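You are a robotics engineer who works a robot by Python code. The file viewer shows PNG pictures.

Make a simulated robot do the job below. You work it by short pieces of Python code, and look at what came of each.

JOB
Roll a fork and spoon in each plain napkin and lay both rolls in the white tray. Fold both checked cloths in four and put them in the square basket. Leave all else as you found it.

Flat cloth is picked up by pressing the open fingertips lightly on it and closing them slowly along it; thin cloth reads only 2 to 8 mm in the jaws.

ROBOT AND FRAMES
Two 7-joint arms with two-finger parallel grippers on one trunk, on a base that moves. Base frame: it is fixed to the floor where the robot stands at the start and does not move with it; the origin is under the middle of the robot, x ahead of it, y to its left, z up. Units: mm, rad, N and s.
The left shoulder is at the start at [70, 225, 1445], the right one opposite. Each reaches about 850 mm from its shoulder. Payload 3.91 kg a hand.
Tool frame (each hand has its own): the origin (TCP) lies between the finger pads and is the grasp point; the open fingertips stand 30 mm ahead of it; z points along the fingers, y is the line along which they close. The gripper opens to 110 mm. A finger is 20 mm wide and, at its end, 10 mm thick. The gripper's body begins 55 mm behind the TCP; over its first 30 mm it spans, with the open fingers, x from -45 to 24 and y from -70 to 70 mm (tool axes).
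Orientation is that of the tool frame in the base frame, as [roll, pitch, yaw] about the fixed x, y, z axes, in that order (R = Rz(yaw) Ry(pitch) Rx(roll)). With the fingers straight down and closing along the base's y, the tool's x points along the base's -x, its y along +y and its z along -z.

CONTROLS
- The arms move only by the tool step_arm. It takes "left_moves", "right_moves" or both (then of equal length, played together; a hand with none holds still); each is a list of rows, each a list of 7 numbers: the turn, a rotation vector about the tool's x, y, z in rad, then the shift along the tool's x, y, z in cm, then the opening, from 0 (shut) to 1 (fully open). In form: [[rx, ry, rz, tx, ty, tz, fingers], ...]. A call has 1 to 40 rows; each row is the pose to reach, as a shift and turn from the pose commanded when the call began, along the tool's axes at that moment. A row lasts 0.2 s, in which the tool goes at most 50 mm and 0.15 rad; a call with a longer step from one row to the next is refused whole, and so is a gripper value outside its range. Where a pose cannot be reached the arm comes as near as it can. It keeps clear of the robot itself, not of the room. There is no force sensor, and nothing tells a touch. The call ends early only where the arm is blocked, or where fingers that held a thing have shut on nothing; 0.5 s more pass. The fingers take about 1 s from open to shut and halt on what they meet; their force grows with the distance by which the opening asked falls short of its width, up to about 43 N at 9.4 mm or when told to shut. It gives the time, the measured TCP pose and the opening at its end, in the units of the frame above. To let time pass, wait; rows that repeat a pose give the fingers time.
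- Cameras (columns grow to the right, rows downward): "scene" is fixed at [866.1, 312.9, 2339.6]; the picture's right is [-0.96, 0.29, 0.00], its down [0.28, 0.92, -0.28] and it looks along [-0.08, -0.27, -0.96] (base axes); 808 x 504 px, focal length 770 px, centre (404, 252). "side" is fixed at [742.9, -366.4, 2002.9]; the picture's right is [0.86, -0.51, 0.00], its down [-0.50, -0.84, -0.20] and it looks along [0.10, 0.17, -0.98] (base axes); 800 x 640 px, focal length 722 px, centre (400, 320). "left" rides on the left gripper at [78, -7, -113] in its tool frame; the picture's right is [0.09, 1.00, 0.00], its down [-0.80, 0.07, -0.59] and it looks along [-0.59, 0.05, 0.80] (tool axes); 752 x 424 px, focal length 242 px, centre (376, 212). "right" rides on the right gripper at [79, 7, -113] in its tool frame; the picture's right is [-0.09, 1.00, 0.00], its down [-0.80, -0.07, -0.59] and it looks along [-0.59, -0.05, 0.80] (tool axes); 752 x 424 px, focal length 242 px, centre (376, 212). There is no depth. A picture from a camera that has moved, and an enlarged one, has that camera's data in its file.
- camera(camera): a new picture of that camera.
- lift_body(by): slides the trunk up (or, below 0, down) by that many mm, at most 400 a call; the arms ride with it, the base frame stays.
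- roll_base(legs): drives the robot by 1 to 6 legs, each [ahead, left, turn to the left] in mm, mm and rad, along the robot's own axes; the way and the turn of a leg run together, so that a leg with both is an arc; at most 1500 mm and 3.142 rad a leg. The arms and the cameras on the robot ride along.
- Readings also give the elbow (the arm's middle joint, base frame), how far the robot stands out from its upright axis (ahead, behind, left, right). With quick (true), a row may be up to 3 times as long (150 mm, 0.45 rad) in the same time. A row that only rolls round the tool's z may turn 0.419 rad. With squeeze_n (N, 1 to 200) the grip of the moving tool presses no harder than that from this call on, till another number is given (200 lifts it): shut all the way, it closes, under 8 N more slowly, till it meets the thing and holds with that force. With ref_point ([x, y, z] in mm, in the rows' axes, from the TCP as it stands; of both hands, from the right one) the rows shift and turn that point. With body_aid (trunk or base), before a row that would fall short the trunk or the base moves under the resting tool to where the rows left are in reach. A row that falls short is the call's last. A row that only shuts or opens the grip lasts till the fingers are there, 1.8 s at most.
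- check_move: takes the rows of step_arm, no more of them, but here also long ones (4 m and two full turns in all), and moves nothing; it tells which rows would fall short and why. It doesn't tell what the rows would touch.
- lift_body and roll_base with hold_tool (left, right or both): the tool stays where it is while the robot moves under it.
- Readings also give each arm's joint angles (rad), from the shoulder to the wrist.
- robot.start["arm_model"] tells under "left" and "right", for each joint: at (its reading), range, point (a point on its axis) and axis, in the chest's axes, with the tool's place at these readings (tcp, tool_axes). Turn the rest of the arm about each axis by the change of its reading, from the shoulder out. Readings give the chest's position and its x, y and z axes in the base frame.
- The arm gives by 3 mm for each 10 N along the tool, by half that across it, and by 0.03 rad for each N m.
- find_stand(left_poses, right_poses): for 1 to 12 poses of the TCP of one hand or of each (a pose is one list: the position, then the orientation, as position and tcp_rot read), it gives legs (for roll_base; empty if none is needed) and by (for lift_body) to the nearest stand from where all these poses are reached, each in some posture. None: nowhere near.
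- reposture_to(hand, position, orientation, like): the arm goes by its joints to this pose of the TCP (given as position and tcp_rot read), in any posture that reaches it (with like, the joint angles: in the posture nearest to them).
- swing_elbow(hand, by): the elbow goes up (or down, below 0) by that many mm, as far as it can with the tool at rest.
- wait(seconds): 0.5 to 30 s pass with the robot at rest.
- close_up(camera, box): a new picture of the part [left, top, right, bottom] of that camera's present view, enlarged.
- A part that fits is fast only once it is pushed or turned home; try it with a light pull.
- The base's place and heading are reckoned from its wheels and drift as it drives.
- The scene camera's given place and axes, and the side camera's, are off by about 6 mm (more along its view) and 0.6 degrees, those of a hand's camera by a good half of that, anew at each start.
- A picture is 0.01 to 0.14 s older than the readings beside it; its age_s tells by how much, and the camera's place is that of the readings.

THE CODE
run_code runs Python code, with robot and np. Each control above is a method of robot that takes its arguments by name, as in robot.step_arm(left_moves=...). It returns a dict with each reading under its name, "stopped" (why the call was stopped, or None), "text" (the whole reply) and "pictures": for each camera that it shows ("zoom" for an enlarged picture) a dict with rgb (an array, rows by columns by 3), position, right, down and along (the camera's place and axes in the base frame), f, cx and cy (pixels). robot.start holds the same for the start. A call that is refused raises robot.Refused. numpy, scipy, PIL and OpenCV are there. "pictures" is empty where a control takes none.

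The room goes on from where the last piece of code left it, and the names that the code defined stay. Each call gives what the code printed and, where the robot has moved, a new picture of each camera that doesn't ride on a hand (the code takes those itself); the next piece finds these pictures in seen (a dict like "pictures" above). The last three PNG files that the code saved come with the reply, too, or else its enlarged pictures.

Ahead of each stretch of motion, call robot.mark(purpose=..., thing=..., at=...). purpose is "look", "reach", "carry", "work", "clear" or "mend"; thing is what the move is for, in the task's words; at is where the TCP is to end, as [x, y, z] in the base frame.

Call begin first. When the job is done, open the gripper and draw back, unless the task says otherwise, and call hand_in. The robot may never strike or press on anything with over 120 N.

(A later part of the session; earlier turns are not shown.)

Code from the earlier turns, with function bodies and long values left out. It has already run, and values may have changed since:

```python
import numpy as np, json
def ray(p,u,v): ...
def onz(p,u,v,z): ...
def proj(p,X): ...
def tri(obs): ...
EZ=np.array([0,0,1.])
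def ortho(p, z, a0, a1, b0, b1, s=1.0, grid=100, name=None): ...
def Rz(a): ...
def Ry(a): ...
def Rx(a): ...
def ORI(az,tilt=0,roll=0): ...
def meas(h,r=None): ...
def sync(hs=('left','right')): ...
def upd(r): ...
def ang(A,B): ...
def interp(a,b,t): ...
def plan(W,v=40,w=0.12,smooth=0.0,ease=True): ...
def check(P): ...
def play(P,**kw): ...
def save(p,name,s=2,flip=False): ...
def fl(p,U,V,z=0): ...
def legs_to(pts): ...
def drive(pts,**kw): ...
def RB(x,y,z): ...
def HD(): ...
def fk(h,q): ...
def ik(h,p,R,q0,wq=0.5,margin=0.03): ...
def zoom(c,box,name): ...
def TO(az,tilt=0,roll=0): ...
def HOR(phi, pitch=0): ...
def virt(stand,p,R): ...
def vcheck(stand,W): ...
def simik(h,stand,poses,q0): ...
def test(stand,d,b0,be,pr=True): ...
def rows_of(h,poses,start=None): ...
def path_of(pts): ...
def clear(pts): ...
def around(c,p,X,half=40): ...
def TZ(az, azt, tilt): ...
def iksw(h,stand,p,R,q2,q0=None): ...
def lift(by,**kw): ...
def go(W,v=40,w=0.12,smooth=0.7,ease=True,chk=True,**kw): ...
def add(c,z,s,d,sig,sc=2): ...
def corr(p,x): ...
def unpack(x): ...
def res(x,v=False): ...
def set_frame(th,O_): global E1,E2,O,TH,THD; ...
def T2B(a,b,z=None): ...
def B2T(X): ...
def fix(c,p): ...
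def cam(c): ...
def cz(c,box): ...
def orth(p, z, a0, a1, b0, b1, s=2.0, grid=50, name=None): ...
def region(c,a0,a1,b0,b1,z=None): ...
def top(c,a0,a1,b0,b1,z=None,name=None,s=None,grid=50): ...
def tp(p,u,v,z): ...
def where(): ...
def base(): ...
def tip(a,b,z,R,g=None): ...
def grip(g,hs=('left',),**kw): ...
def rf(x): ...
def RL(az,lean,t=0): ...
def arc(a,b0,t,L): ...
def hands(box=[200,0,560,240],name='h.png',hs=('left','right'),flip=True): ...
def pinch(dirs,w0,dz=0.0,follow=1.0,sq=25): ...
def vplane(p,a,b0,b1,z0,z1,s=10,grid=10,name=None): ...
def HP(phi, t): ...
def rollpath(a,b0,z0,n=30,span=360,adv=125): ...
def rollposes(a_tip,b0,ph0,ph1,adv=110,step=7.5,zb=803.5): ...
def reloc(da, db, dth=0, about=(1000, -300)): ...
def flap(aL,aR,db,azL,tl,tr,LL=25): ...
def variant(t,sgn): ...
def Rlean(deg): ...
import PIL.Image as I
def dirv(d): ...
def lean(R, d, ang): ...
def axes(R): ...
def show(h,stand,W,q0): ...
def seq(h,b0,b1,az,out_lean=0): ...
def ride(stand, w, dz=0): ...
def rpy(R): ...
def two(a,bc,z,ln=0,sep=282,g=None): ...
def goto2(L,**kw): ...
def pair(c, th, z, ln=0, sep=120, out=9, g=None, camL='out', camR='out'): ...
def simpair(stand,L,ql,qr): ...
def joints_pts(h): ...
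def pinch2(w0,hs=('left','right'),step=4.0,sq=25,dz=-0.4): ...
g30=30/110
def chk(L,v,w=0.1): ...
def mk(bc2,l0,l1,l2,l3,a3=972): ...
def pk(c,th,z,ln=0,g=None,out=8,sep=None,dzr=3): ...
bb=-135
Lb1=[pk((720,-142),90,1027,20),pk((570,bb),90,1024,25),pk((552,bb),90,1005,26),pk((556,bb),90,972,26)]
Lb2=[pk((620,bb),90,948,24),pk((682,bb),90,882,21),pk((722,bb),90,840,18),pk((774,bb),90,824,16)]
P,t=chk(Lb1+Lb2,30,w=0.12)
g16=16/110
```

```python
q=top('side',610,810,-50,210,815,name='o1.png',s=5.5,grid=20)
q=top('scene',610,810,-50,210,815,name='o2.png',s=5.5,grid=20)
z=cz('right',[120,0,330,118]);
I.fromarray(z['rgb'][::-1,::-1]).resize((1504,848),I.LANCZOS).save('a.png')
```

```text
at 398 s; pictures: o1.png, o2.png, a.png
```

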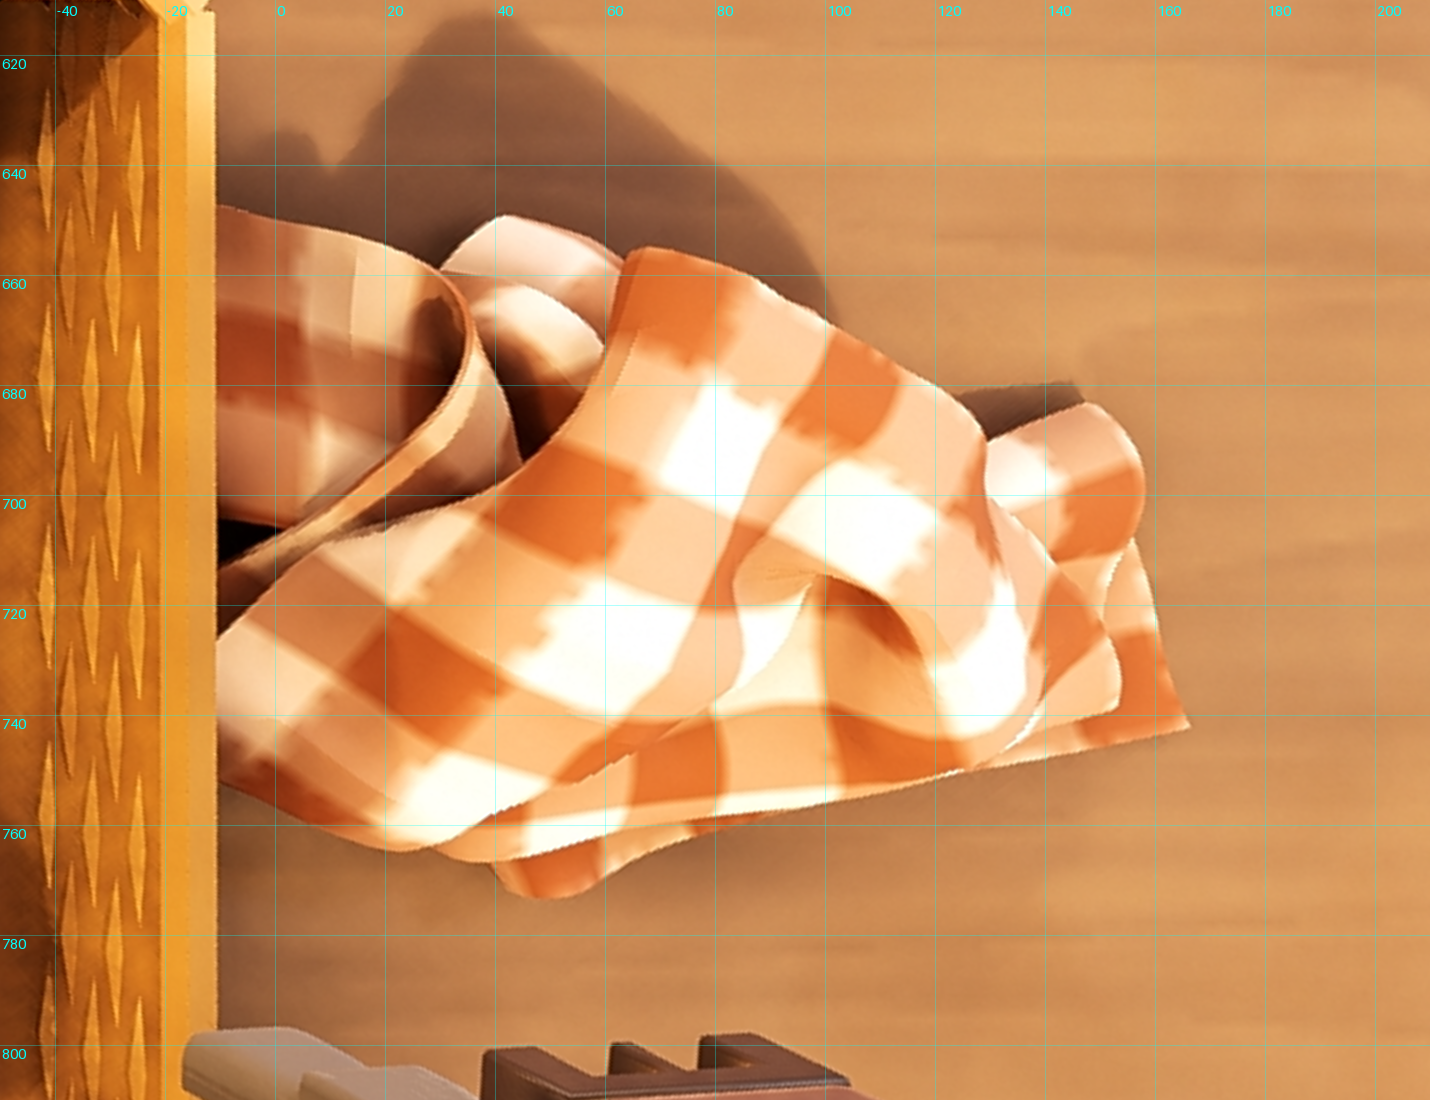

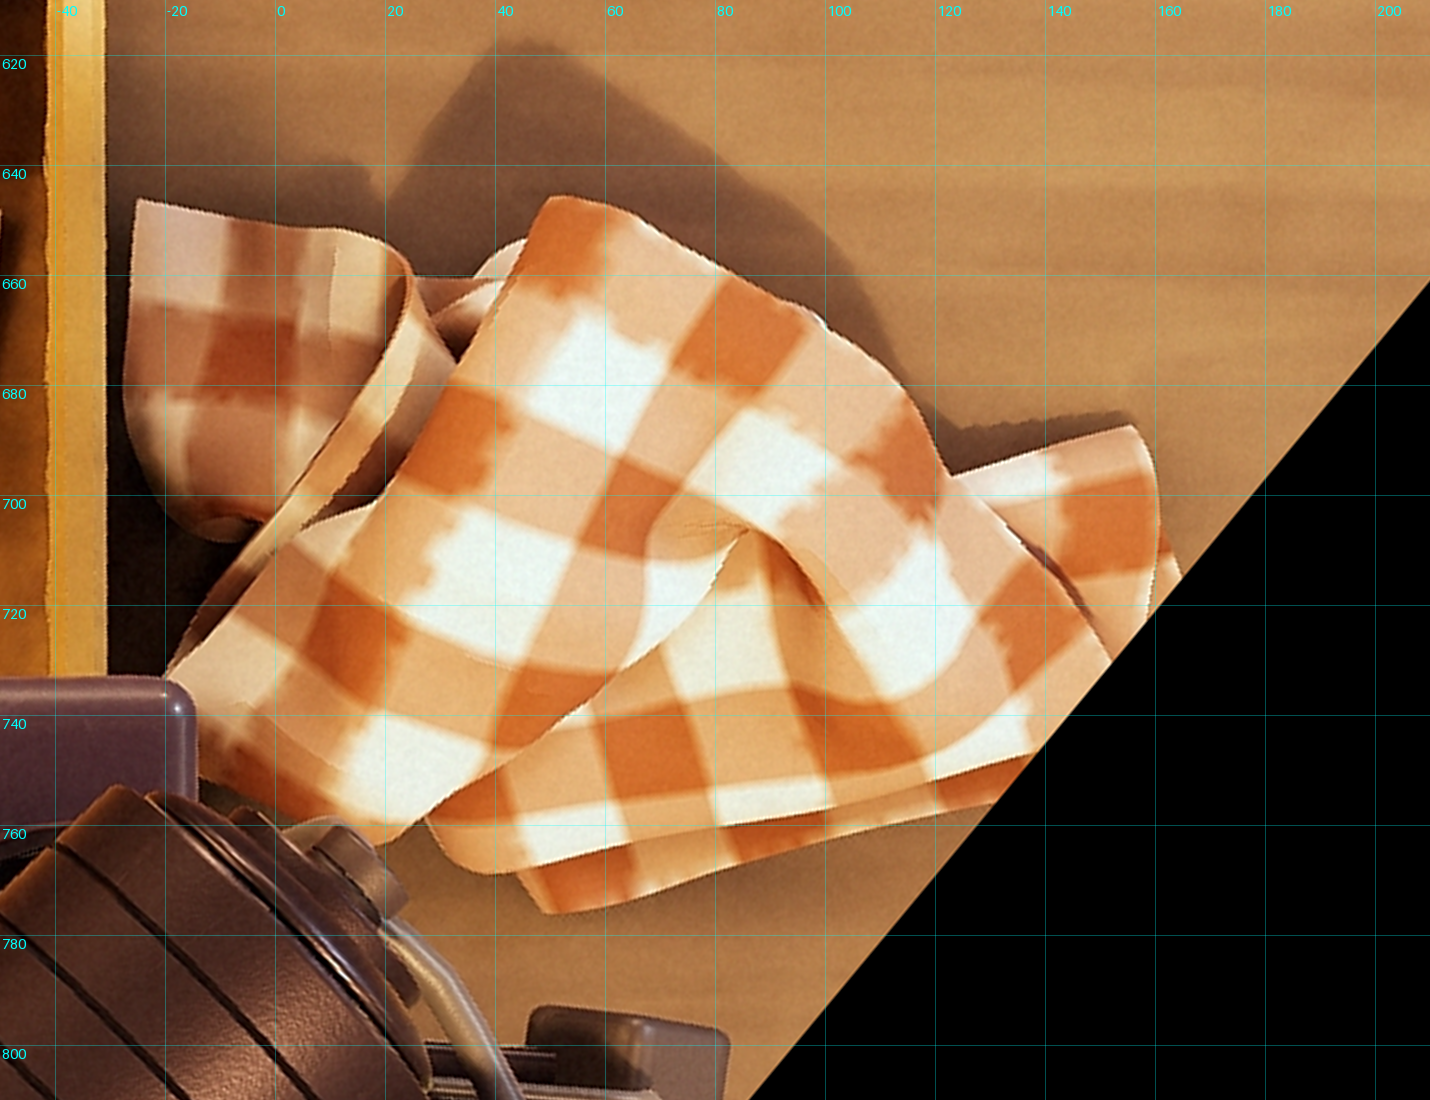

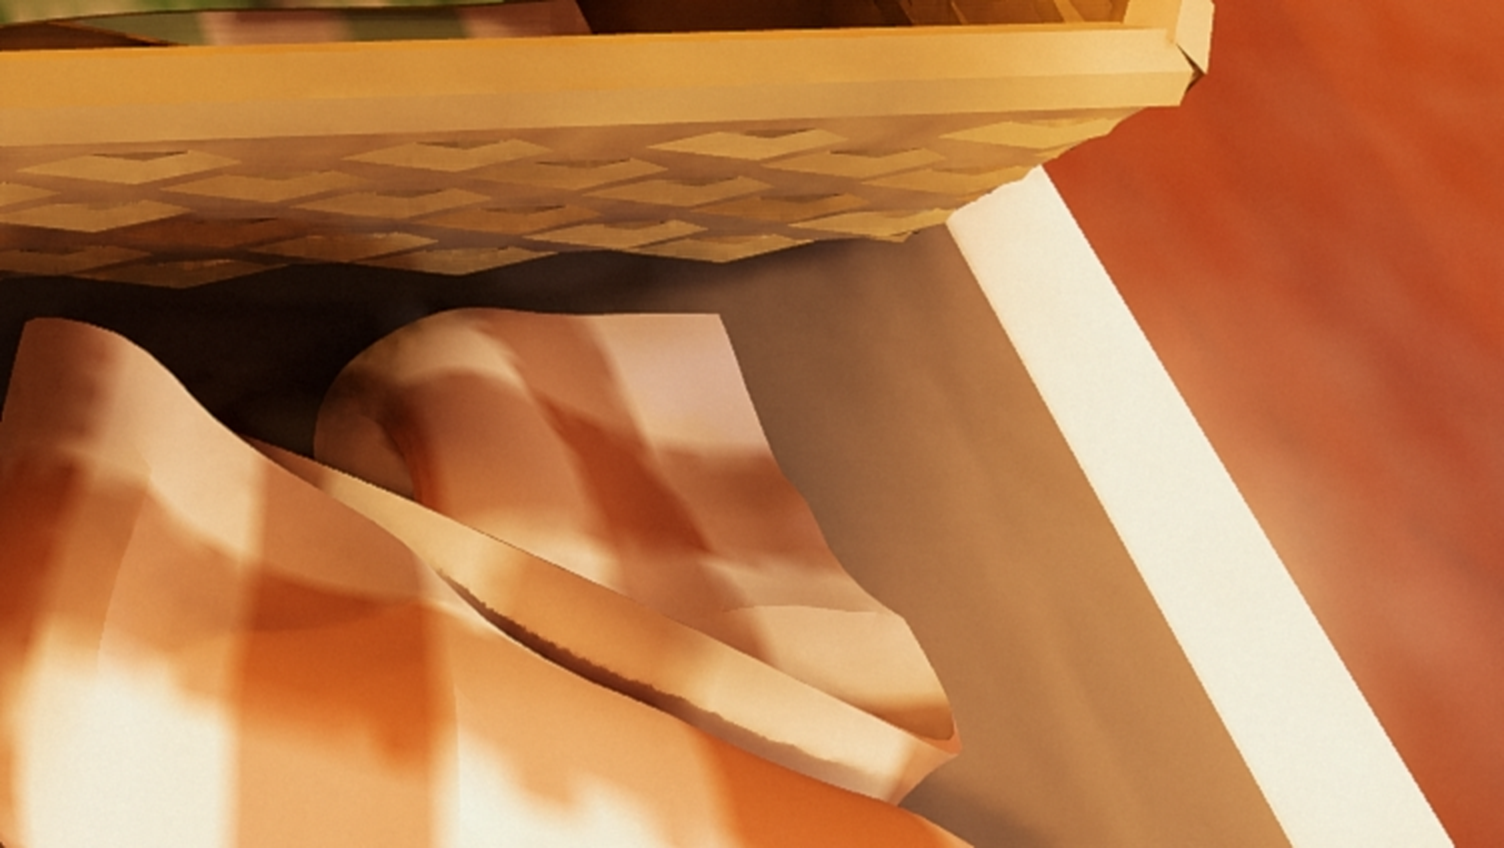

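```python
robot.mark(purpose='reach',thing='orange checked cloth',at=[float(x) for x in T2B(742,172,890)])
g34=34/110
RA=lean(TO(283),103,8)
W={'right':[tip(780,70,925,lean(TO(276),96,8),g34),tip(740,176,868,RA,g34)],
   'left':[tip(830,-290,950,lean(lean(TO(90),270,12),0,12),g34),tip(850,-370,965,lean(lean(TO(90),270,20),0,15),g34)]}
go(W,v=35)
where()
pr=cam('right')
orth(pr,802,660,820,90,230,s=7,grid=10,name='or.png')
hands([230,0,520,230],hs=('right',))
print(B2T(np.array(pr['position'])))
```

```text
left TCP [ 858.1 -380.5  993.4] tip [ 850.7 -370.3  966.2] err [ 0.8 -0.3  1.2] w 33.5 q [0.84, 1.21, -1.44, 1.87, -0.68, -0.19, 0.38] elb [1121.7 -640.4 1360. ]
right TCP [739.5 180.7 898.1] tip [740.5 176.7 868.4] err [0.5 0.6 0.4] w 33.8 q [0.48, 0.19, 0.28, 0.82, -0.72, -1.35, -1.43] elb [1062.1  144.5 1190. ]
t 400.9 base [1288.7 -142.9 -180.1] chest z 1441.3 None
[726.5 270.6 996.8]
at 401 s; pictures: scene, side, or.png, h.png
```

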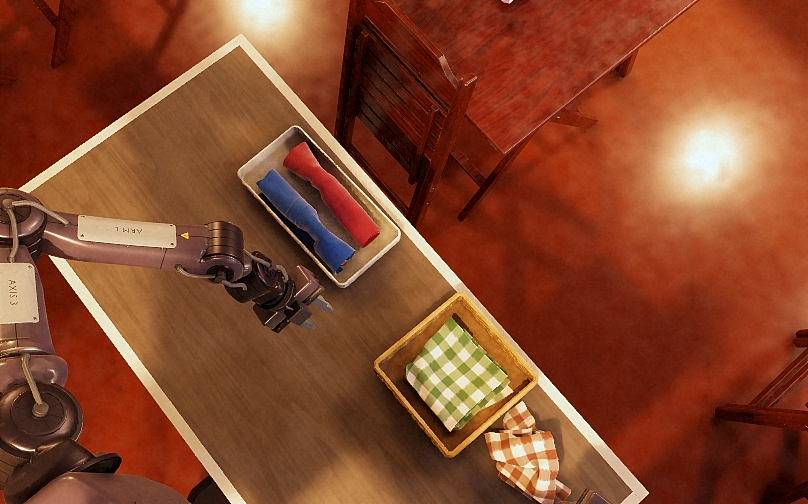

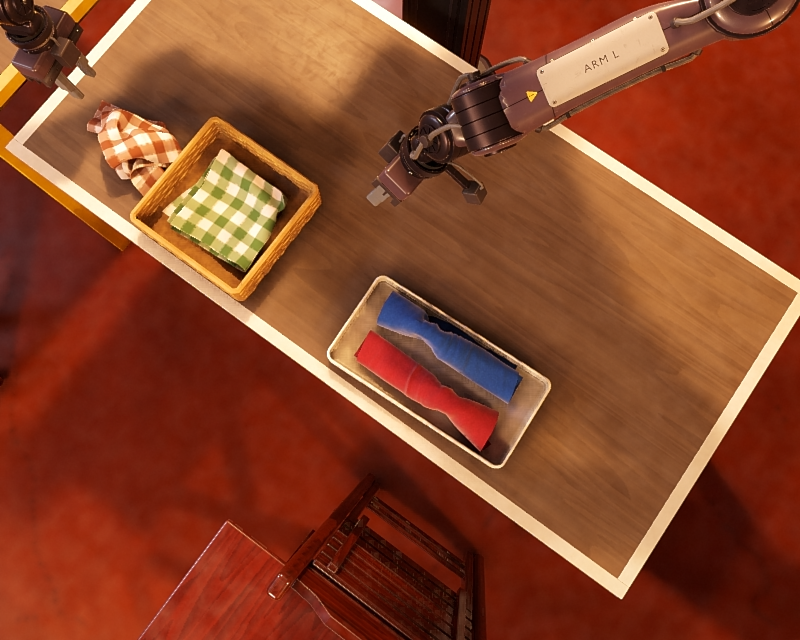

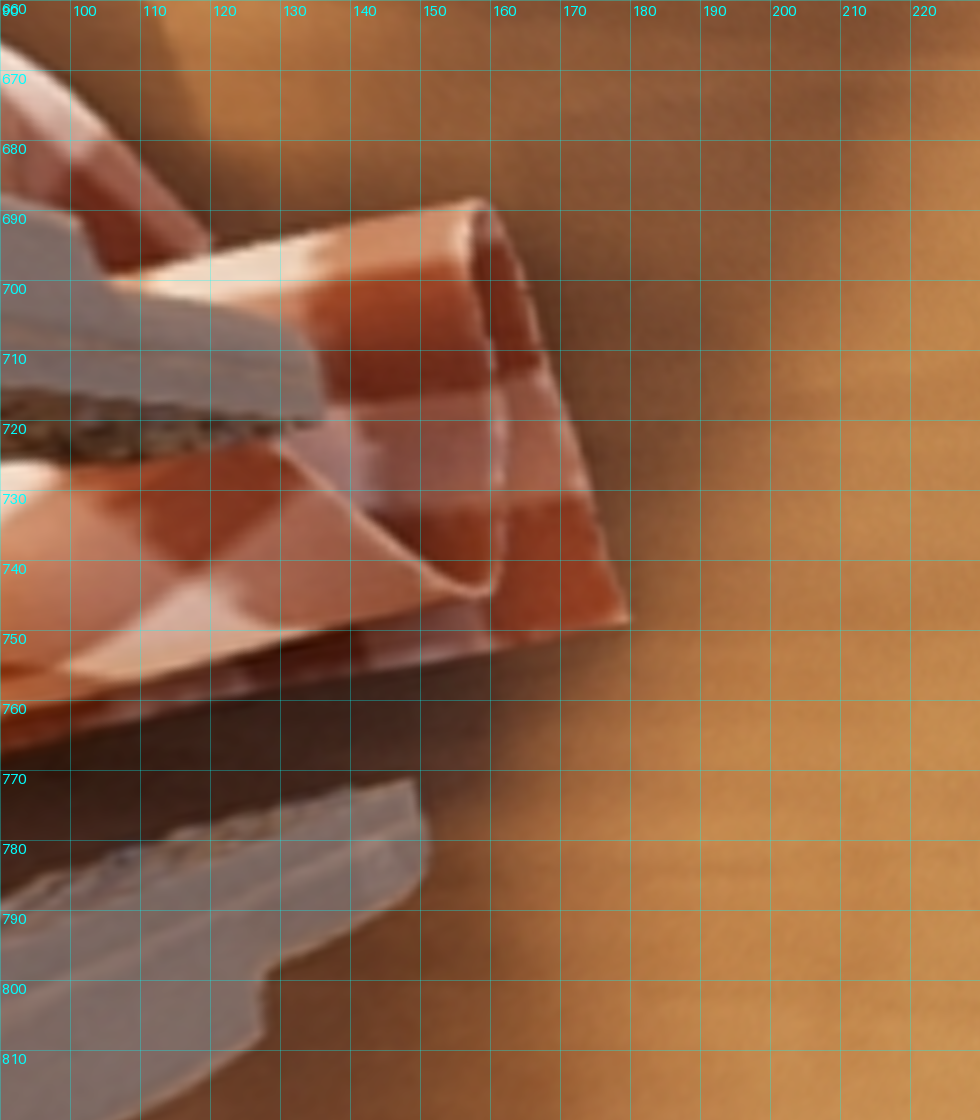

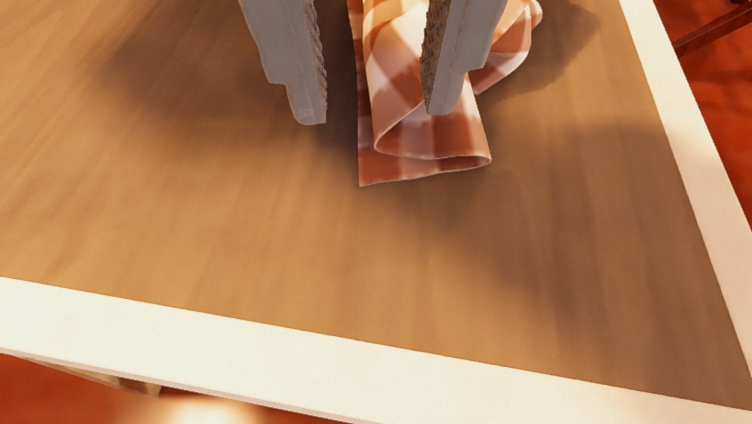

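```python
def RB(t,az=144): return TO(az,t)
RA2=TO(200,12)
for stand in [(1289,-143,180,1300),(1289,-100,180,1300),(1289,-110,170,1340),(1289,-110,160,1360),(1289,-110,165,1300)]:
    for t_ in [25,35]:
        Wl=[tip(700,-60,930,RB(t_)),tip(665,35,880,RB(t_)),tip(660,44,828,RB(t_)),tip(688,-15,950,RB(t_))]
        Wr=[tip(800,200,880,RA2),tip(790,200,880,RA2),tip(780,200,880,RA2),tip(740,160,802,RA2)]
        o=simik('left',stand,[w[:2] for w in Wl],np.array([0.9,0.0,-0.5,0.8,-0.3,-0.9,0.0])); o2=simik('right',stand,[w[:2] for w in Wr],np.array([0.5,0.2,0.2,0.8,-0.7,-1.3,0.0]))
        print(stand,t_,[round(x[1],1) for x in o],[round(x[1],1) for x in o2],np.round(o[2][0],2).tolist(),vcheck(stand,{'left':[w[:2] for w in Wl],'right':[w[:2] for w in Wr]})[:160])
```

```text
(1289, -143, 180, 1300) 25 [np.float64(0.0), np.float64(0.1), np.float64(14.4), np.float64(0.0)] [np.float64(0.0), np.float64(0.0), np.float64(0.0), np.float64(0.0)] [0.91, -0.37, -0.79, 0.42, -0.45, -0.78, 0.64] left hand would fall short: row 3 (row 3: the arm would meet the robot's body; short by 48.0 mm and 0.0 rad; another posture of the arm reaches the last pose; w
(1289, -143, 180, 1300) 35 [np.float64(0.0), np.float64(0.0), np.float64(0.0), np.float64(0.0)] [np.float64(0.0), np.float64(0.0), np.float64(0.0), np.float64(0.0)] [0.69, -0.37, -0.6, 0.61, -0.1, -0.76, 0.2] every row is in reach
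(1289, -100, 180, 1300) 25 [np.float64(0.0), np.float64(0.0), np.float64(0.0), np.float64(0.0)] [np.float64(0.0), np.float64(0.0), np.float64(0.0), np.float64(0.0)] [0.72, -0.36, -0.47, 0.61, -0.14, -0.97, 0.1] every row is in reach
(1289, -100, 180, 1300) 35 [np.float64(0.0), np.float64(0.0), np.float64(0.0), np.float64(0.0)] [np.float64(0.0), np.float64(0.0), np.float64(0.0), np.float64(0.0)] [0.58, -0.27, -0.56, 0.83, -0.15, -0.84, 0.15] every row is in reach
(1289, -110, 170, 1340) 25 [np.float64(0.0), np.float64(0.0), np.float64(0.0), np.float64(0.0)] [np.float64(0.0), np.float64(0.0), np.float64(0.0), np.float64(0.0)] [0.61, -0.21, -0.41, 0.75, -0.12, -0.95, 0.13] every row is in reach
(1289, -110, 170, 1340) 35 [np.float64(0.0), np.float64(0.0), np.float64(0.0), np.float64(0.0)] [np.float64(0.0), np.float64(0.0), np.float64(0.0), np.float64(0.0)] [0.49, -0.13, -0.48, 0.91, -0.11, -0.79, 0.17] every row is in reach
(1289, -110, 160, 1360) 25 [np.float64(0.0), np.float64(0.0), np.float64(0.0), np.float64(0.0)] [np.float64(0.0), np.float64(0.0), np.float64(0.0), np.float64(0.0)] [0.46, -0.07, -0.29, 0.95, -0.11, -0.98, 0.13] every row is in reach
(1289, -110, 160, 1360) 35 [np.float64(0.0), np.float64(0.0), np.float64(0.0), np.float64(0.0)] [np.float64(0.0), np.float64(0.0), np.float64(0.0), np.float64(0.0)] [0.35, -0.01, -0.33, 1.07, -0.09, -0.8, 0.15] every row is in reach
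(1289, -110, 165, 1300) 25 [np.float64(0.0), np.float64(0.0), np.float64(0.0), np.float64(0.0)] [np.float64(0.0), np.float64(0.0), np.float64(0.0), np.float64(0.0)] [0.5, -0.14, -0.33, 1.05, -0.11, -1.13, 0.1] every row is in reach
(1289, -110, 165, 1300) 35 [np.float64(0.0), np.float64(0.0), np.float64(0.0), np.float64(0.0)] [np.float64(0.0), np.float64(0.0), np.float64(0.0), np.float64(0.0)] [0.39, -0.07, -0.37, 1.17, -0.1, -0.95, 0.13] every row is in reach
at 401 s; pictures: scene, side
```

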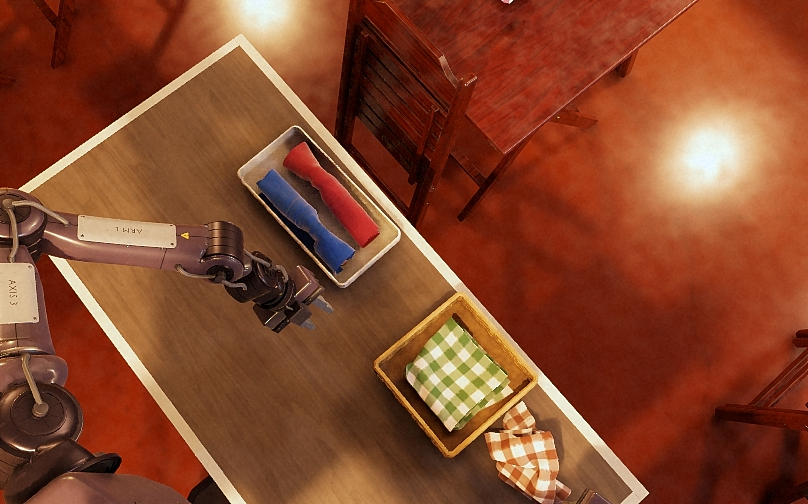

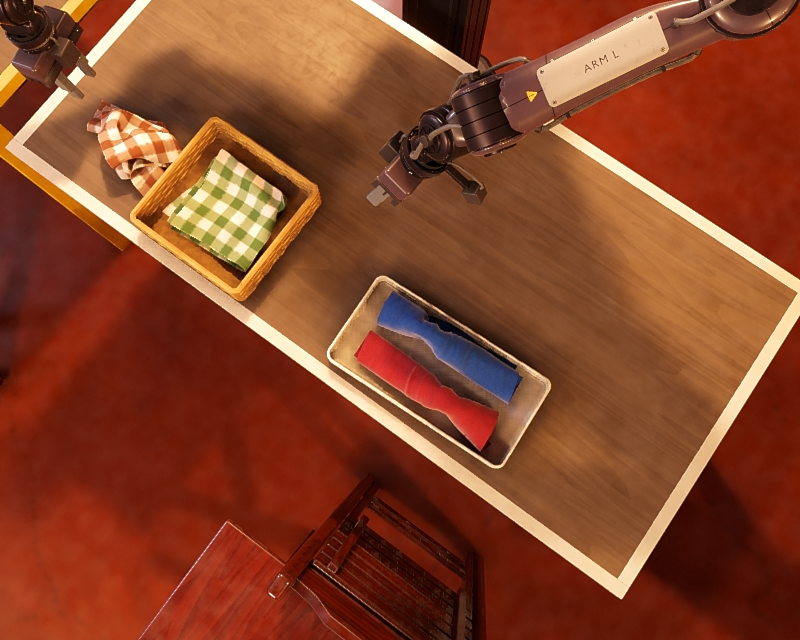

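```python
for stand in [(1289,-112,160,1441),(1289,-112,160,1400),(1289,-112,165,1380),(1270,-120,160,1441),(1289,-112,165,1360)]:
    for t_ in [25,32]:
        Wl=[tip(700,-60,930,RB(t_)),tip(665,35,880,RB(t_)),tip(660,44,828,RB(t_)),tip(688,-15,950,RB(t_))]
        RA2=TO(200,20)
        Wr=[tip(800,200,880,RA2),tip(790,200,880,RA2),tip(780,200,880,RA2),tip(735,160,802,RA2)]
        o=simik('left',stand,[w[:2] for w in Wl],np.array([0.9,0.0,-0.5,0.8,-0.3,-0.9,0.0])); o2=simik('right',stand,[w[:2] for w in Wr],np.array([0.5,0.2,0.2,0.8,-0.7,-1.3,0.0]))
        print(stand,t_,round(o[2][1],1),round(o2[3][1],1),np.round(o[2][0],2).tolist(),np.round(o2[3][0],2).tolist())
print(clear([(1289,-112,165)]))
```

```text
(1289, -112, 160, 1441) 25 0.1 1.8 [0.65, -0.12, -0.33, 0.42, -0.09, -0.63, 0.15] [0.77, -0.17, 0.06, 0.14, -0.06, -0.63, -0.6]
(1289, -112, 160, 1441) 32 0.0 1.8 [0.53, -0.08, -0.36, 0.58, -0.07, -0.54, 0.16] [0.77, -0.17, 0.06, 0.14, -0.06, -0.63, -0.6]
(1289, -112, 160, 1400) 25 0.0 0.0 [0.52, -0.08, -0.32, 0.75, -0.11, -0.83, 0.15] [0.58, -0.05, -0.25, 0.62, -0.36, -0.84, -0.13]
(1289, -112, 160, 1400) 32 0.0 0.0 [0.44, -0.04, -0.35, 0.85, -0.09, -0.72, 0.16] [0.58, -0.05, -0.25, 0.62, -0.36, -0.84, -0.13]
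(1289, -112, 165, 1380) 25 0.0 0.0 [0.59, -0.15, -0.38, 0.7, -0.11, -0.85, 0.15] [0.44, 0.03, -0.17, 0.88, -0.44, -0.95, -0.04]
(1289, -112, 165, 1380) 32 0.0 0.0 [0.49, -0.1, -0.42, 0.82, -0.1, -0.75, 0.17] [0.44, 0.03, -0.17, 0.88, -0.44, -0.95, -0.04]
(1270, -120, 160, 1441) 25 0.0 0.1 [0.56, -0.11, -0.37, 0.56, -0.08, -0.69, 0.18] [0.6, -0.07, -0.22, 0.45, -0.3, -0.71, -0.23]
(1270, -120, 160, 1441) 32 0.0 0.1 [0.47, -0.07, -0.41, 0.68, -0.05, -0.58, 0.19] [0.6, -0.07, -0.22, 0.45, -0.3, -0.71, -0.23]
(1289, -112, 165, 1360) 25 0.0 0.0 [0.55, -0.14, -0.37, 0.81, -0.11, -0.93, 0.14] [0.42, 0.03, -0.15, 0.97, -0.48, -1.02, -0.02]
(1289, -112, 165, 1360) 32 0.0 0.0 [0.47, -0.09, -0.41, 0.91, -0.1, -0.82, 0.16] [0.42, 0.03, -0.15, 0.97, -0.48, -1.02, -0.02]
legNR 798; legFR 1006; legNL 308; D2foot 1683; chair3 1718; chair1 901; yleg 459; [1289. -112. -195.]
None
at 401 s; pictures: none, as the robot has not moved
```

```python
robot.mark(purpose='reach',thing='orange checked cloth',at=[float(x) for x in T2B(690,20,915)])
lift(-66,hold_tool='both')
drive([(1289,-112,165)],hold_tool='right')
where()
RBt=RB(27); RA2=TO(200,14)
W={'left':[tip(760,-110,950,lean(TO(120),300,25),g34),tip(680,22,892,RBt,g34)],
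   'right':[tip(770,200,885,lean(TO(240),60,10),g34),tip(765,215,875,RA2,g34)]}
go(W,v=35,w=0.14)
where()
pl=cam('left'); pr=cam('right')
hands([200,0,560,230])
```

```text
legs [[3.81, -30.79, -0.26]]
base [1285.1 -108.2 -194.6] None
left TCP [ 810.6 -232.5  992.9] tip [ 806.  -220.7  965.7] err [0. 0. 0.] w 33.5 q [0.97, 1.3, -1.4, 2.01, -0.83, -0.17, 0.5] elb [1007.6 -562.6 1322. ]
right TCP [739.  179.3 897.9] tip [739.8 175.1 868.2] err [0. 0. 0.] w 33.8 q [0.68, -0.04, 0.05, 0.75, -0.7, -1.46, -1.36] elb [1075.5  167.  1154. ]
t 405.5 base [1285.1 -108.2 -194.6] chest z 1375.4 None
left TCP [691.3  15.3 919. ] tip [680.2  23.2 892.2] err [0.3 1.3 0.3] w 33.5 q [0.96, 0.32, -1.33, 1.16, -0.78, -0.62, 1.59] elb [ 908.5 -322.6 1213. ]
right TCP [773.2 218.7 904.2] tip [766.5 216.2 875.1] err [1.4 1.2 0.1] w 33.8 q [0.3, -0.1, 0.12, 1.31, -0.18, -1.42, -0.52] elb [1163.4  126.3 1096. ]
t 408.4 base [1285.  -108.1 -194.6] chest z 1375.4 None
at 408 s; pictures: scene, side, h.png
```

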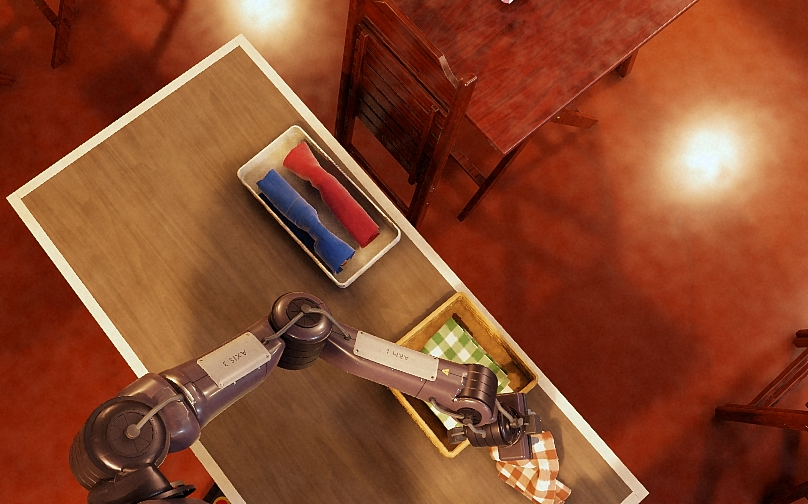

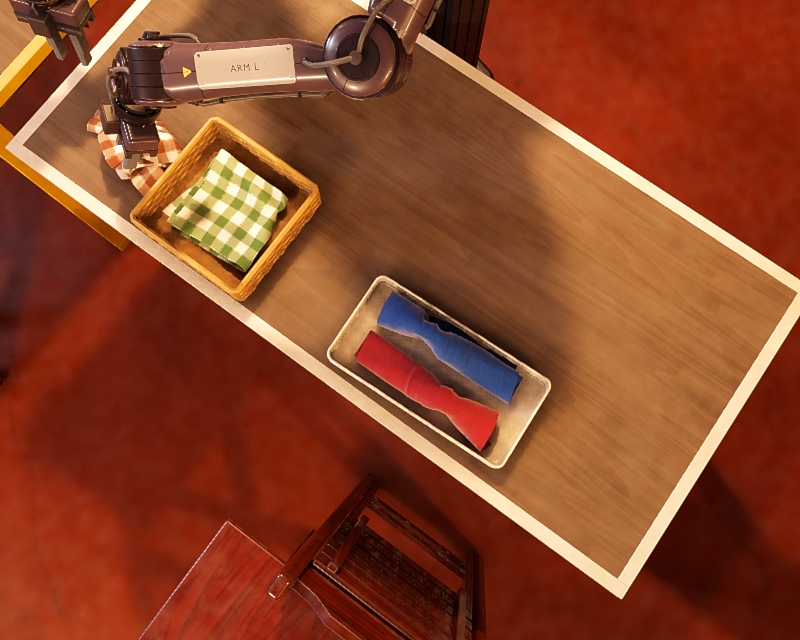

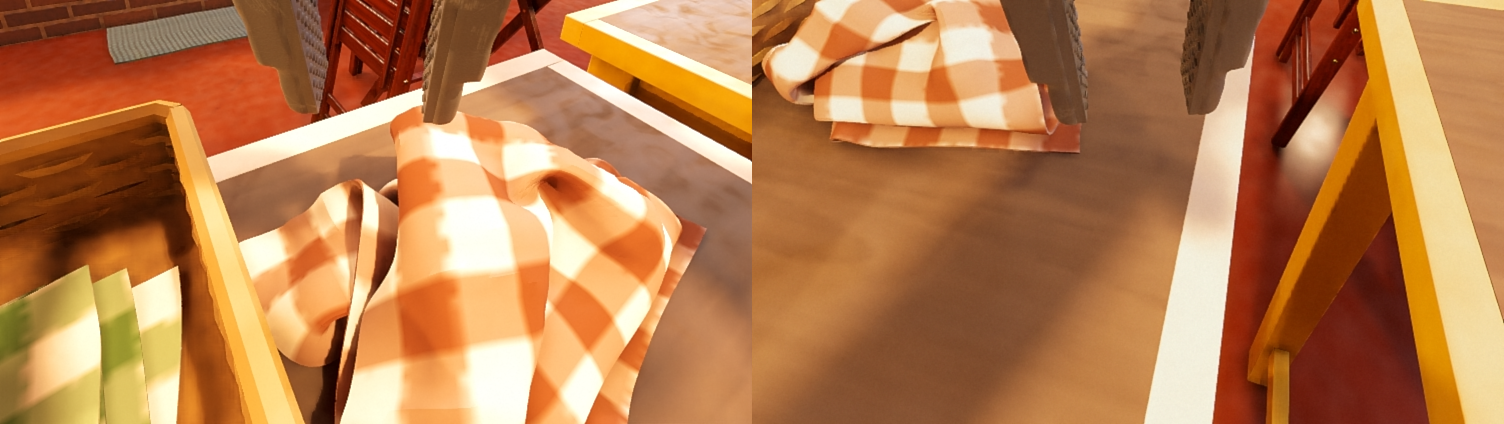

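```python
im=orth(pl,848,620,740,-20,130,s=6,grid=10,name='ol.png')
robot.mark(purpose='reach',thing='orange checked cloth',at=[float(x) for x in T2B(672,41,860)])
go({'left':[tip(667,43,856,RBt,g34)]},v=20)
where()
pl2=cam('left')
orth(pl2,848,620,740,-20,130,s=6,grid=10,name='ol2.png')
hands([260,60,490,240],hs=('left',))
```

```text
left TCP [678.   36.4 882.4] tip [667.   44.3 855.6] err [-0.   1.4 -0.3] w 33.5 q [0.95, 0.18, -1.36, 0.91, -0.67, -0.55, 1.48] elb [ 914.5 -282.6 1206. ]
right TCP [772.9 219.  904.2] tip [766.2 216.4 875.1] err [1.1 1.5 0.1] w 33.8 q [0.3, -0.1, 0.12, 1.31, -0.18, -1.42, -0.52] elb [1163.5  126.2 1097. ]
t 409.7 base [1285.  -108.1 -194.6] chest z 1375.3 None
at 410 s; pictures: scene, side, ol.png, ol2.png, h.png
```

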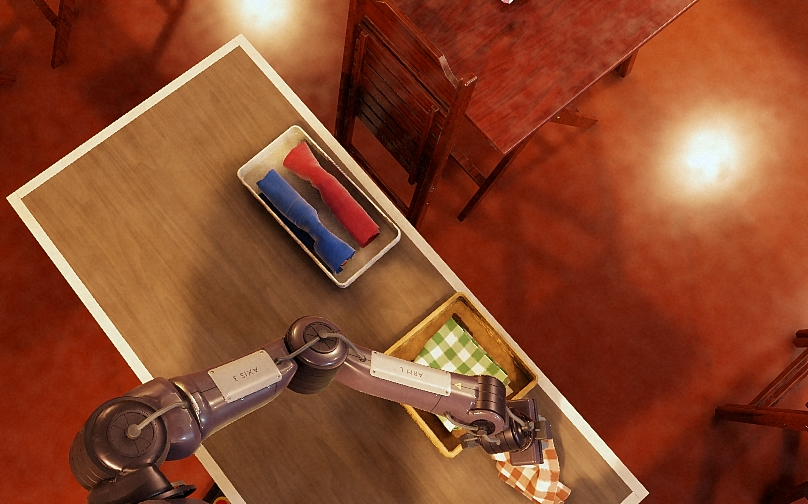

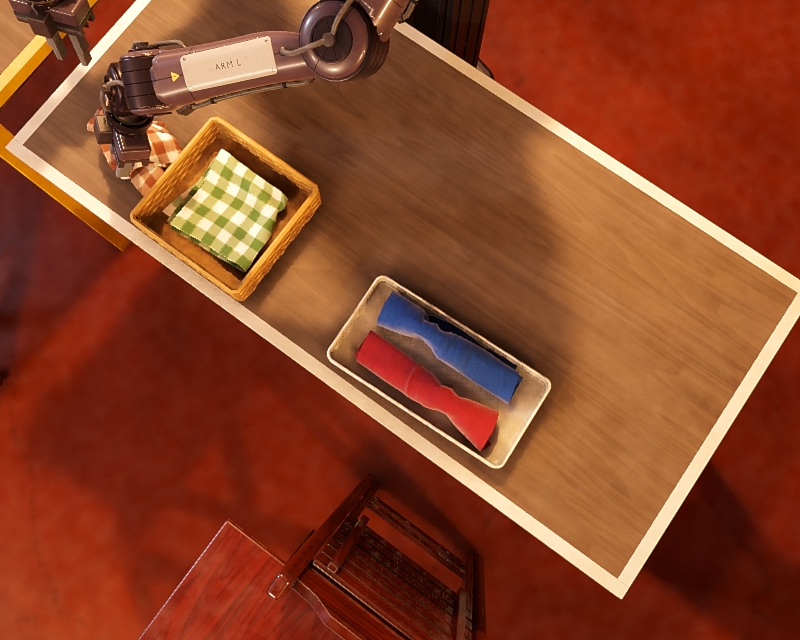

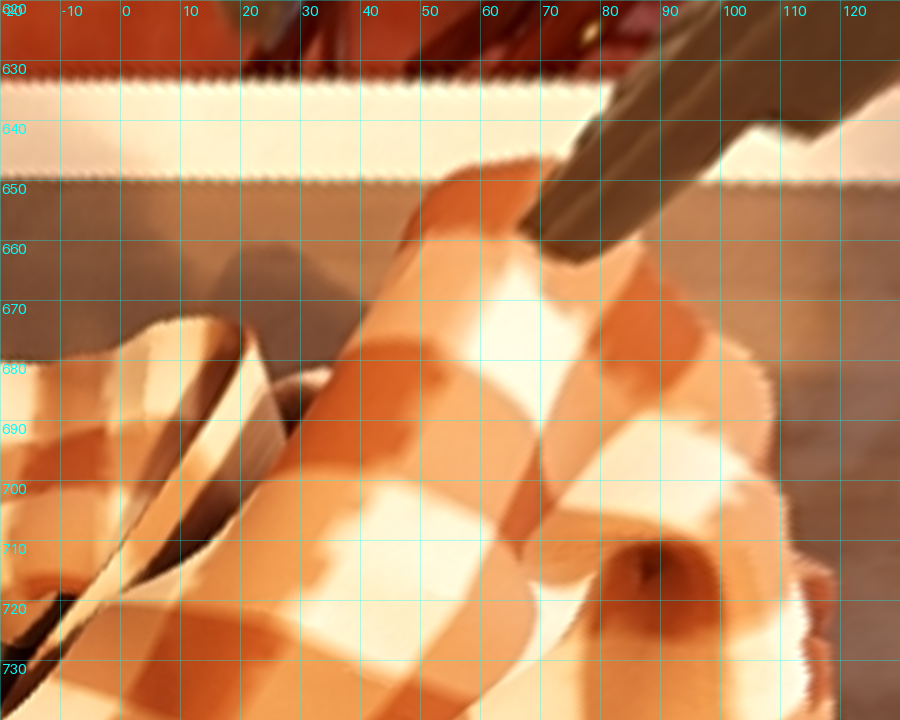

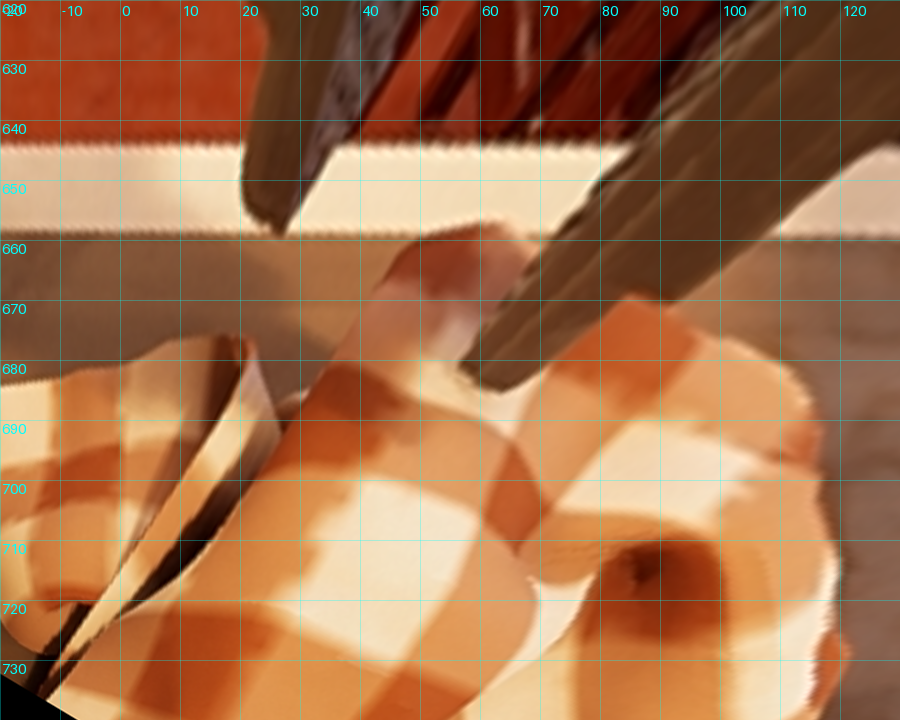

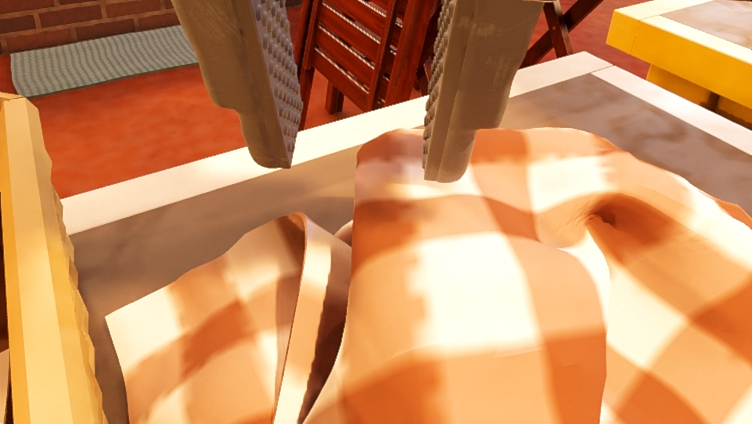

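```python
go({'left':[tip(663,50,836,RBt,g34)]},v=8)
where()
hands([260,60,490,240],hs=('left',))
z=cz('side',[100,130,170,200]); I.fromarray(z['rgb']).save('a.png')
```

```text
left TCP [674.   42.  862.2] tip [663.   49.8 835.4] err [-0.  -0.  -0.5] w 33.5 q [0.94, 0.12, -1.38, 0.78, -0.62, -0.5, 1.44] elb [ 920.9 -263.5 1202. ]
right TCP [772.8 219.1 904.1] tip [766.2 216.5 875. ] err [ 1.   1.6 -0. ] w 33.8 q [0.3, -0.1, 0.12, 1.31, -0.18, -1.42, -0.52] elb [1163.5  126.2 1097. ]
t 411.3 base [1285.  -108.2 -194.6] chest z 1375.3 None
at 411 s; pictures: scene, side, h.png, a.png
```

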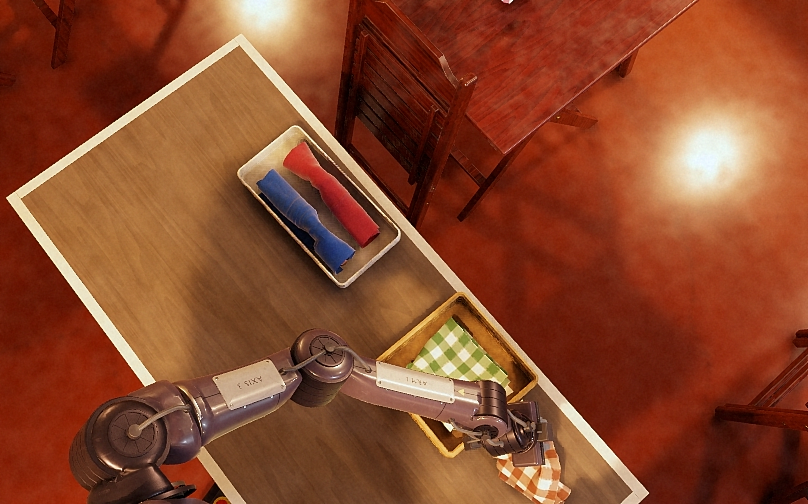

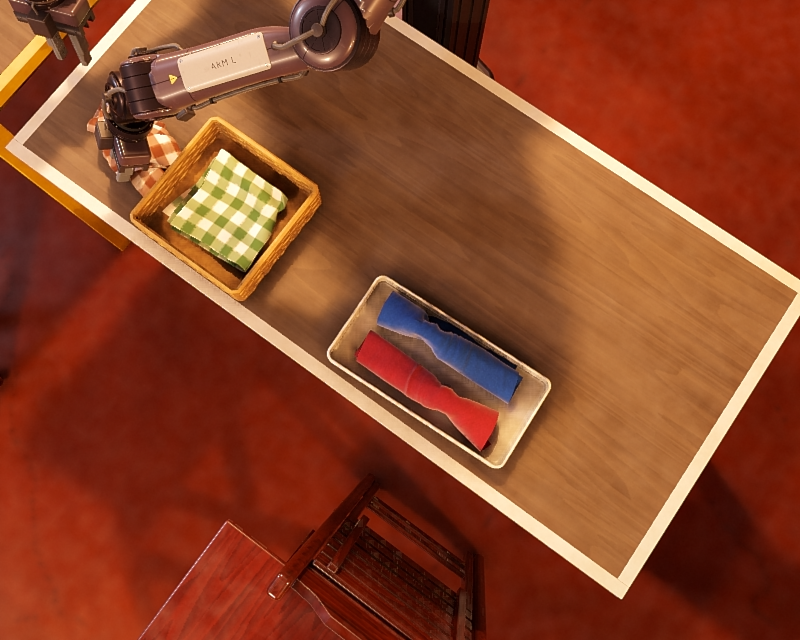

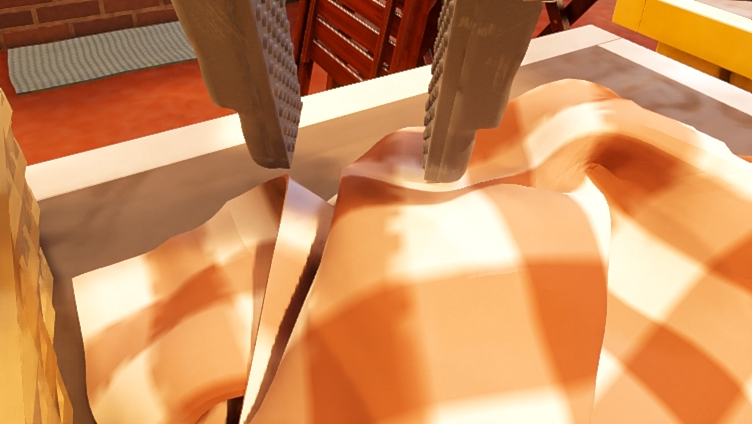

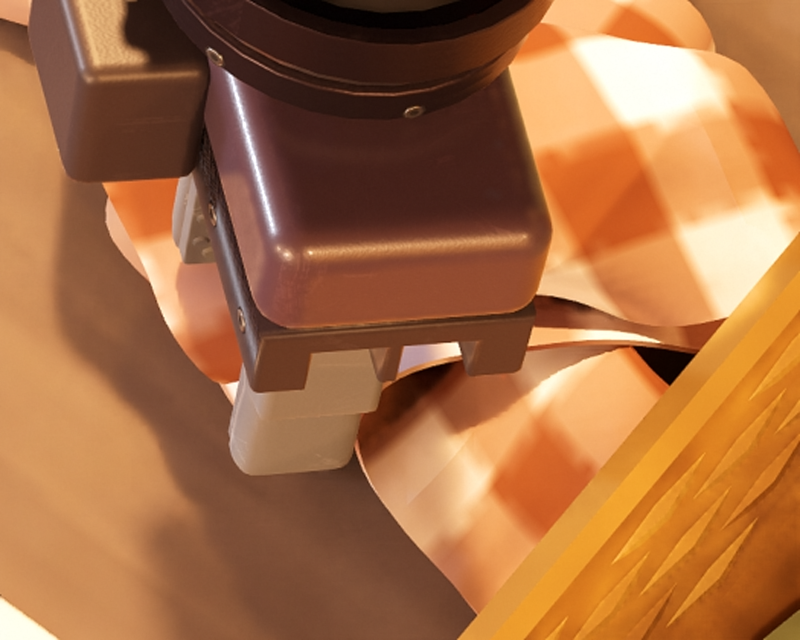

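```python
u=dirv(54)
ax=dirv(144)
def rollR(R,ang): 
    # top leans toward -u
    return lean(R,234,ang)
Rs=rollR(RBt,14)
p_now=T2B(663,50,836)
yv=Rs[:,1]*np.sign(Rs[:,1]@u)   # closing axis toward the right finger
pr_tip=p_now+u*17-EZ*7
ctr=pr_tip-yv*17
print(B2T(ctr))
a_,b_,z_=B2T(ctr)
go({'left':[tip(a_,b_,z_,Rs,g34)]},v=5,w=0.06)
hands([260,60,490,240],hs=('left',),name='h0.png')
robot.mark(purpose='work',thing='orange checked cloth',at=[float(x) for x in T2B(680,45,890)])
pinch({'left':yv},33.5,follow=0.7)
where()
hands([260,60,490,240],hs=('left',))
```

```text
[663.3  50.4 824.9]
left TCP [675.5  45.1 852.9] tip [668.3  58.3 826.9] err [-0.7  0.1 -0.3] w 2.0 q [0.91, 0.12, -1.27, 0.68, -0.64, -0.24, 1.4] elb [ 925.  -266.5 1195. ]
right TCP [772.8 218.9 904.1] tip [766.1 216.4 875. ] err [ 0.9  1.4 -0. ] w 33.8 q [0.3, -0.1, 0.12, 1.31, -0.18, -1.42, -0.52] elb [1163.5  126.2 1097. ]
t 415.5 base [1285.  -108.2 -194.6] chest z 1375.3 None
at 416 s; pictures: scene, side, h0.png, h.png
```

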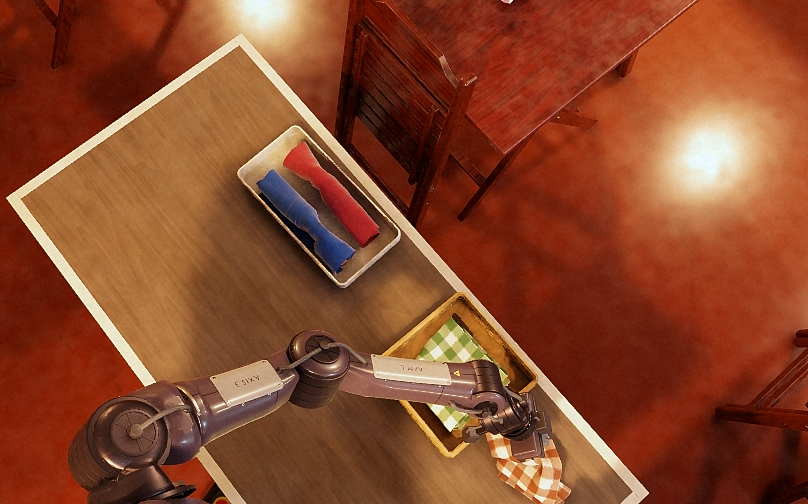

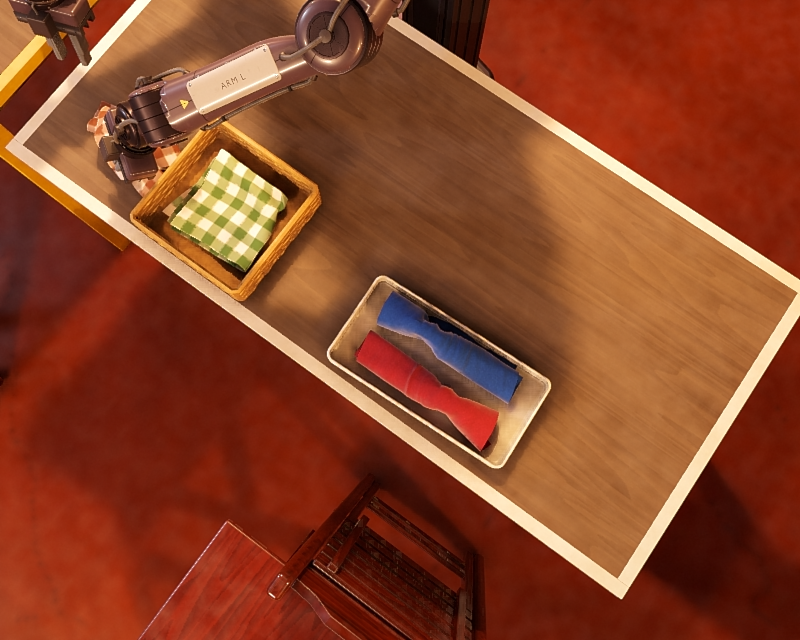

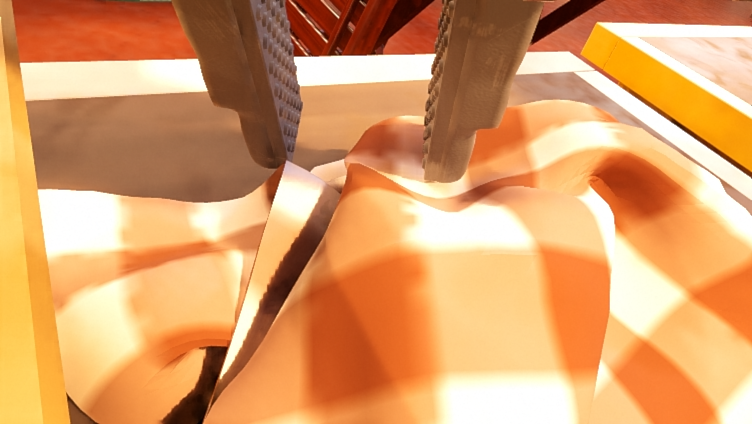

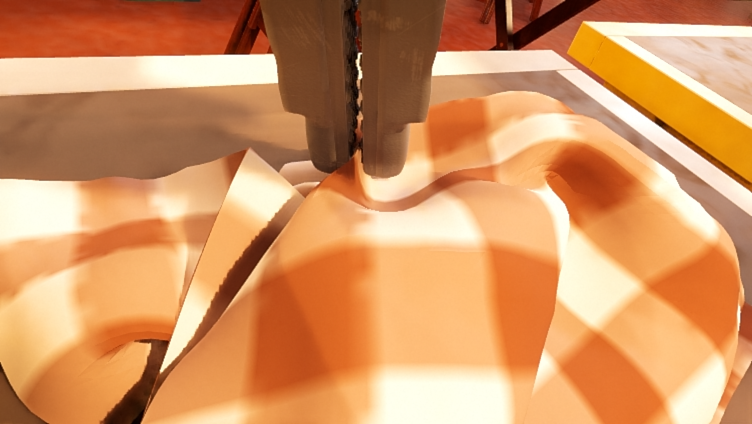

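```python
robot.mark(purpose='work',thing='orange checked cloth',at=[float(x) for x in T2B(695,-10,965)])
go({'left':[tip(670,52,862,rollR(RBt,10)),tip(684,-5,940,rollR(RB(24),2))]},v=[12,18])
where()
hands([170,0,590,260])
z=cz('side',[70,70,230,198]); I.fromarray(z['rgb']).save('a.png')
```

```text
left TCP [694.2 -11.9 967.8] tip [684.8  -4.  940.4] err [0.9 1.1 0.4] w 2.0 q [1.01, 0.42, -1.25, 1.3, -1.0, -0.6, 1.72] elb [ 900.6 -349.8 1232. ]
right TCP [772.8 218.7 904.2] tip [766.1 216.2 875.1] err [1.  1.2 0.1] w 33.8 q [0.3, -0.1, 0.12, 1.31, -0.18, -1.42, -0.52] elb [1163.5  126.2 1097. ]
t 418.5 base [1285.  -108.2 -194.6] chest z 1375.7 None
at 419 s; pictures: scene, side, h.png, a.png
```

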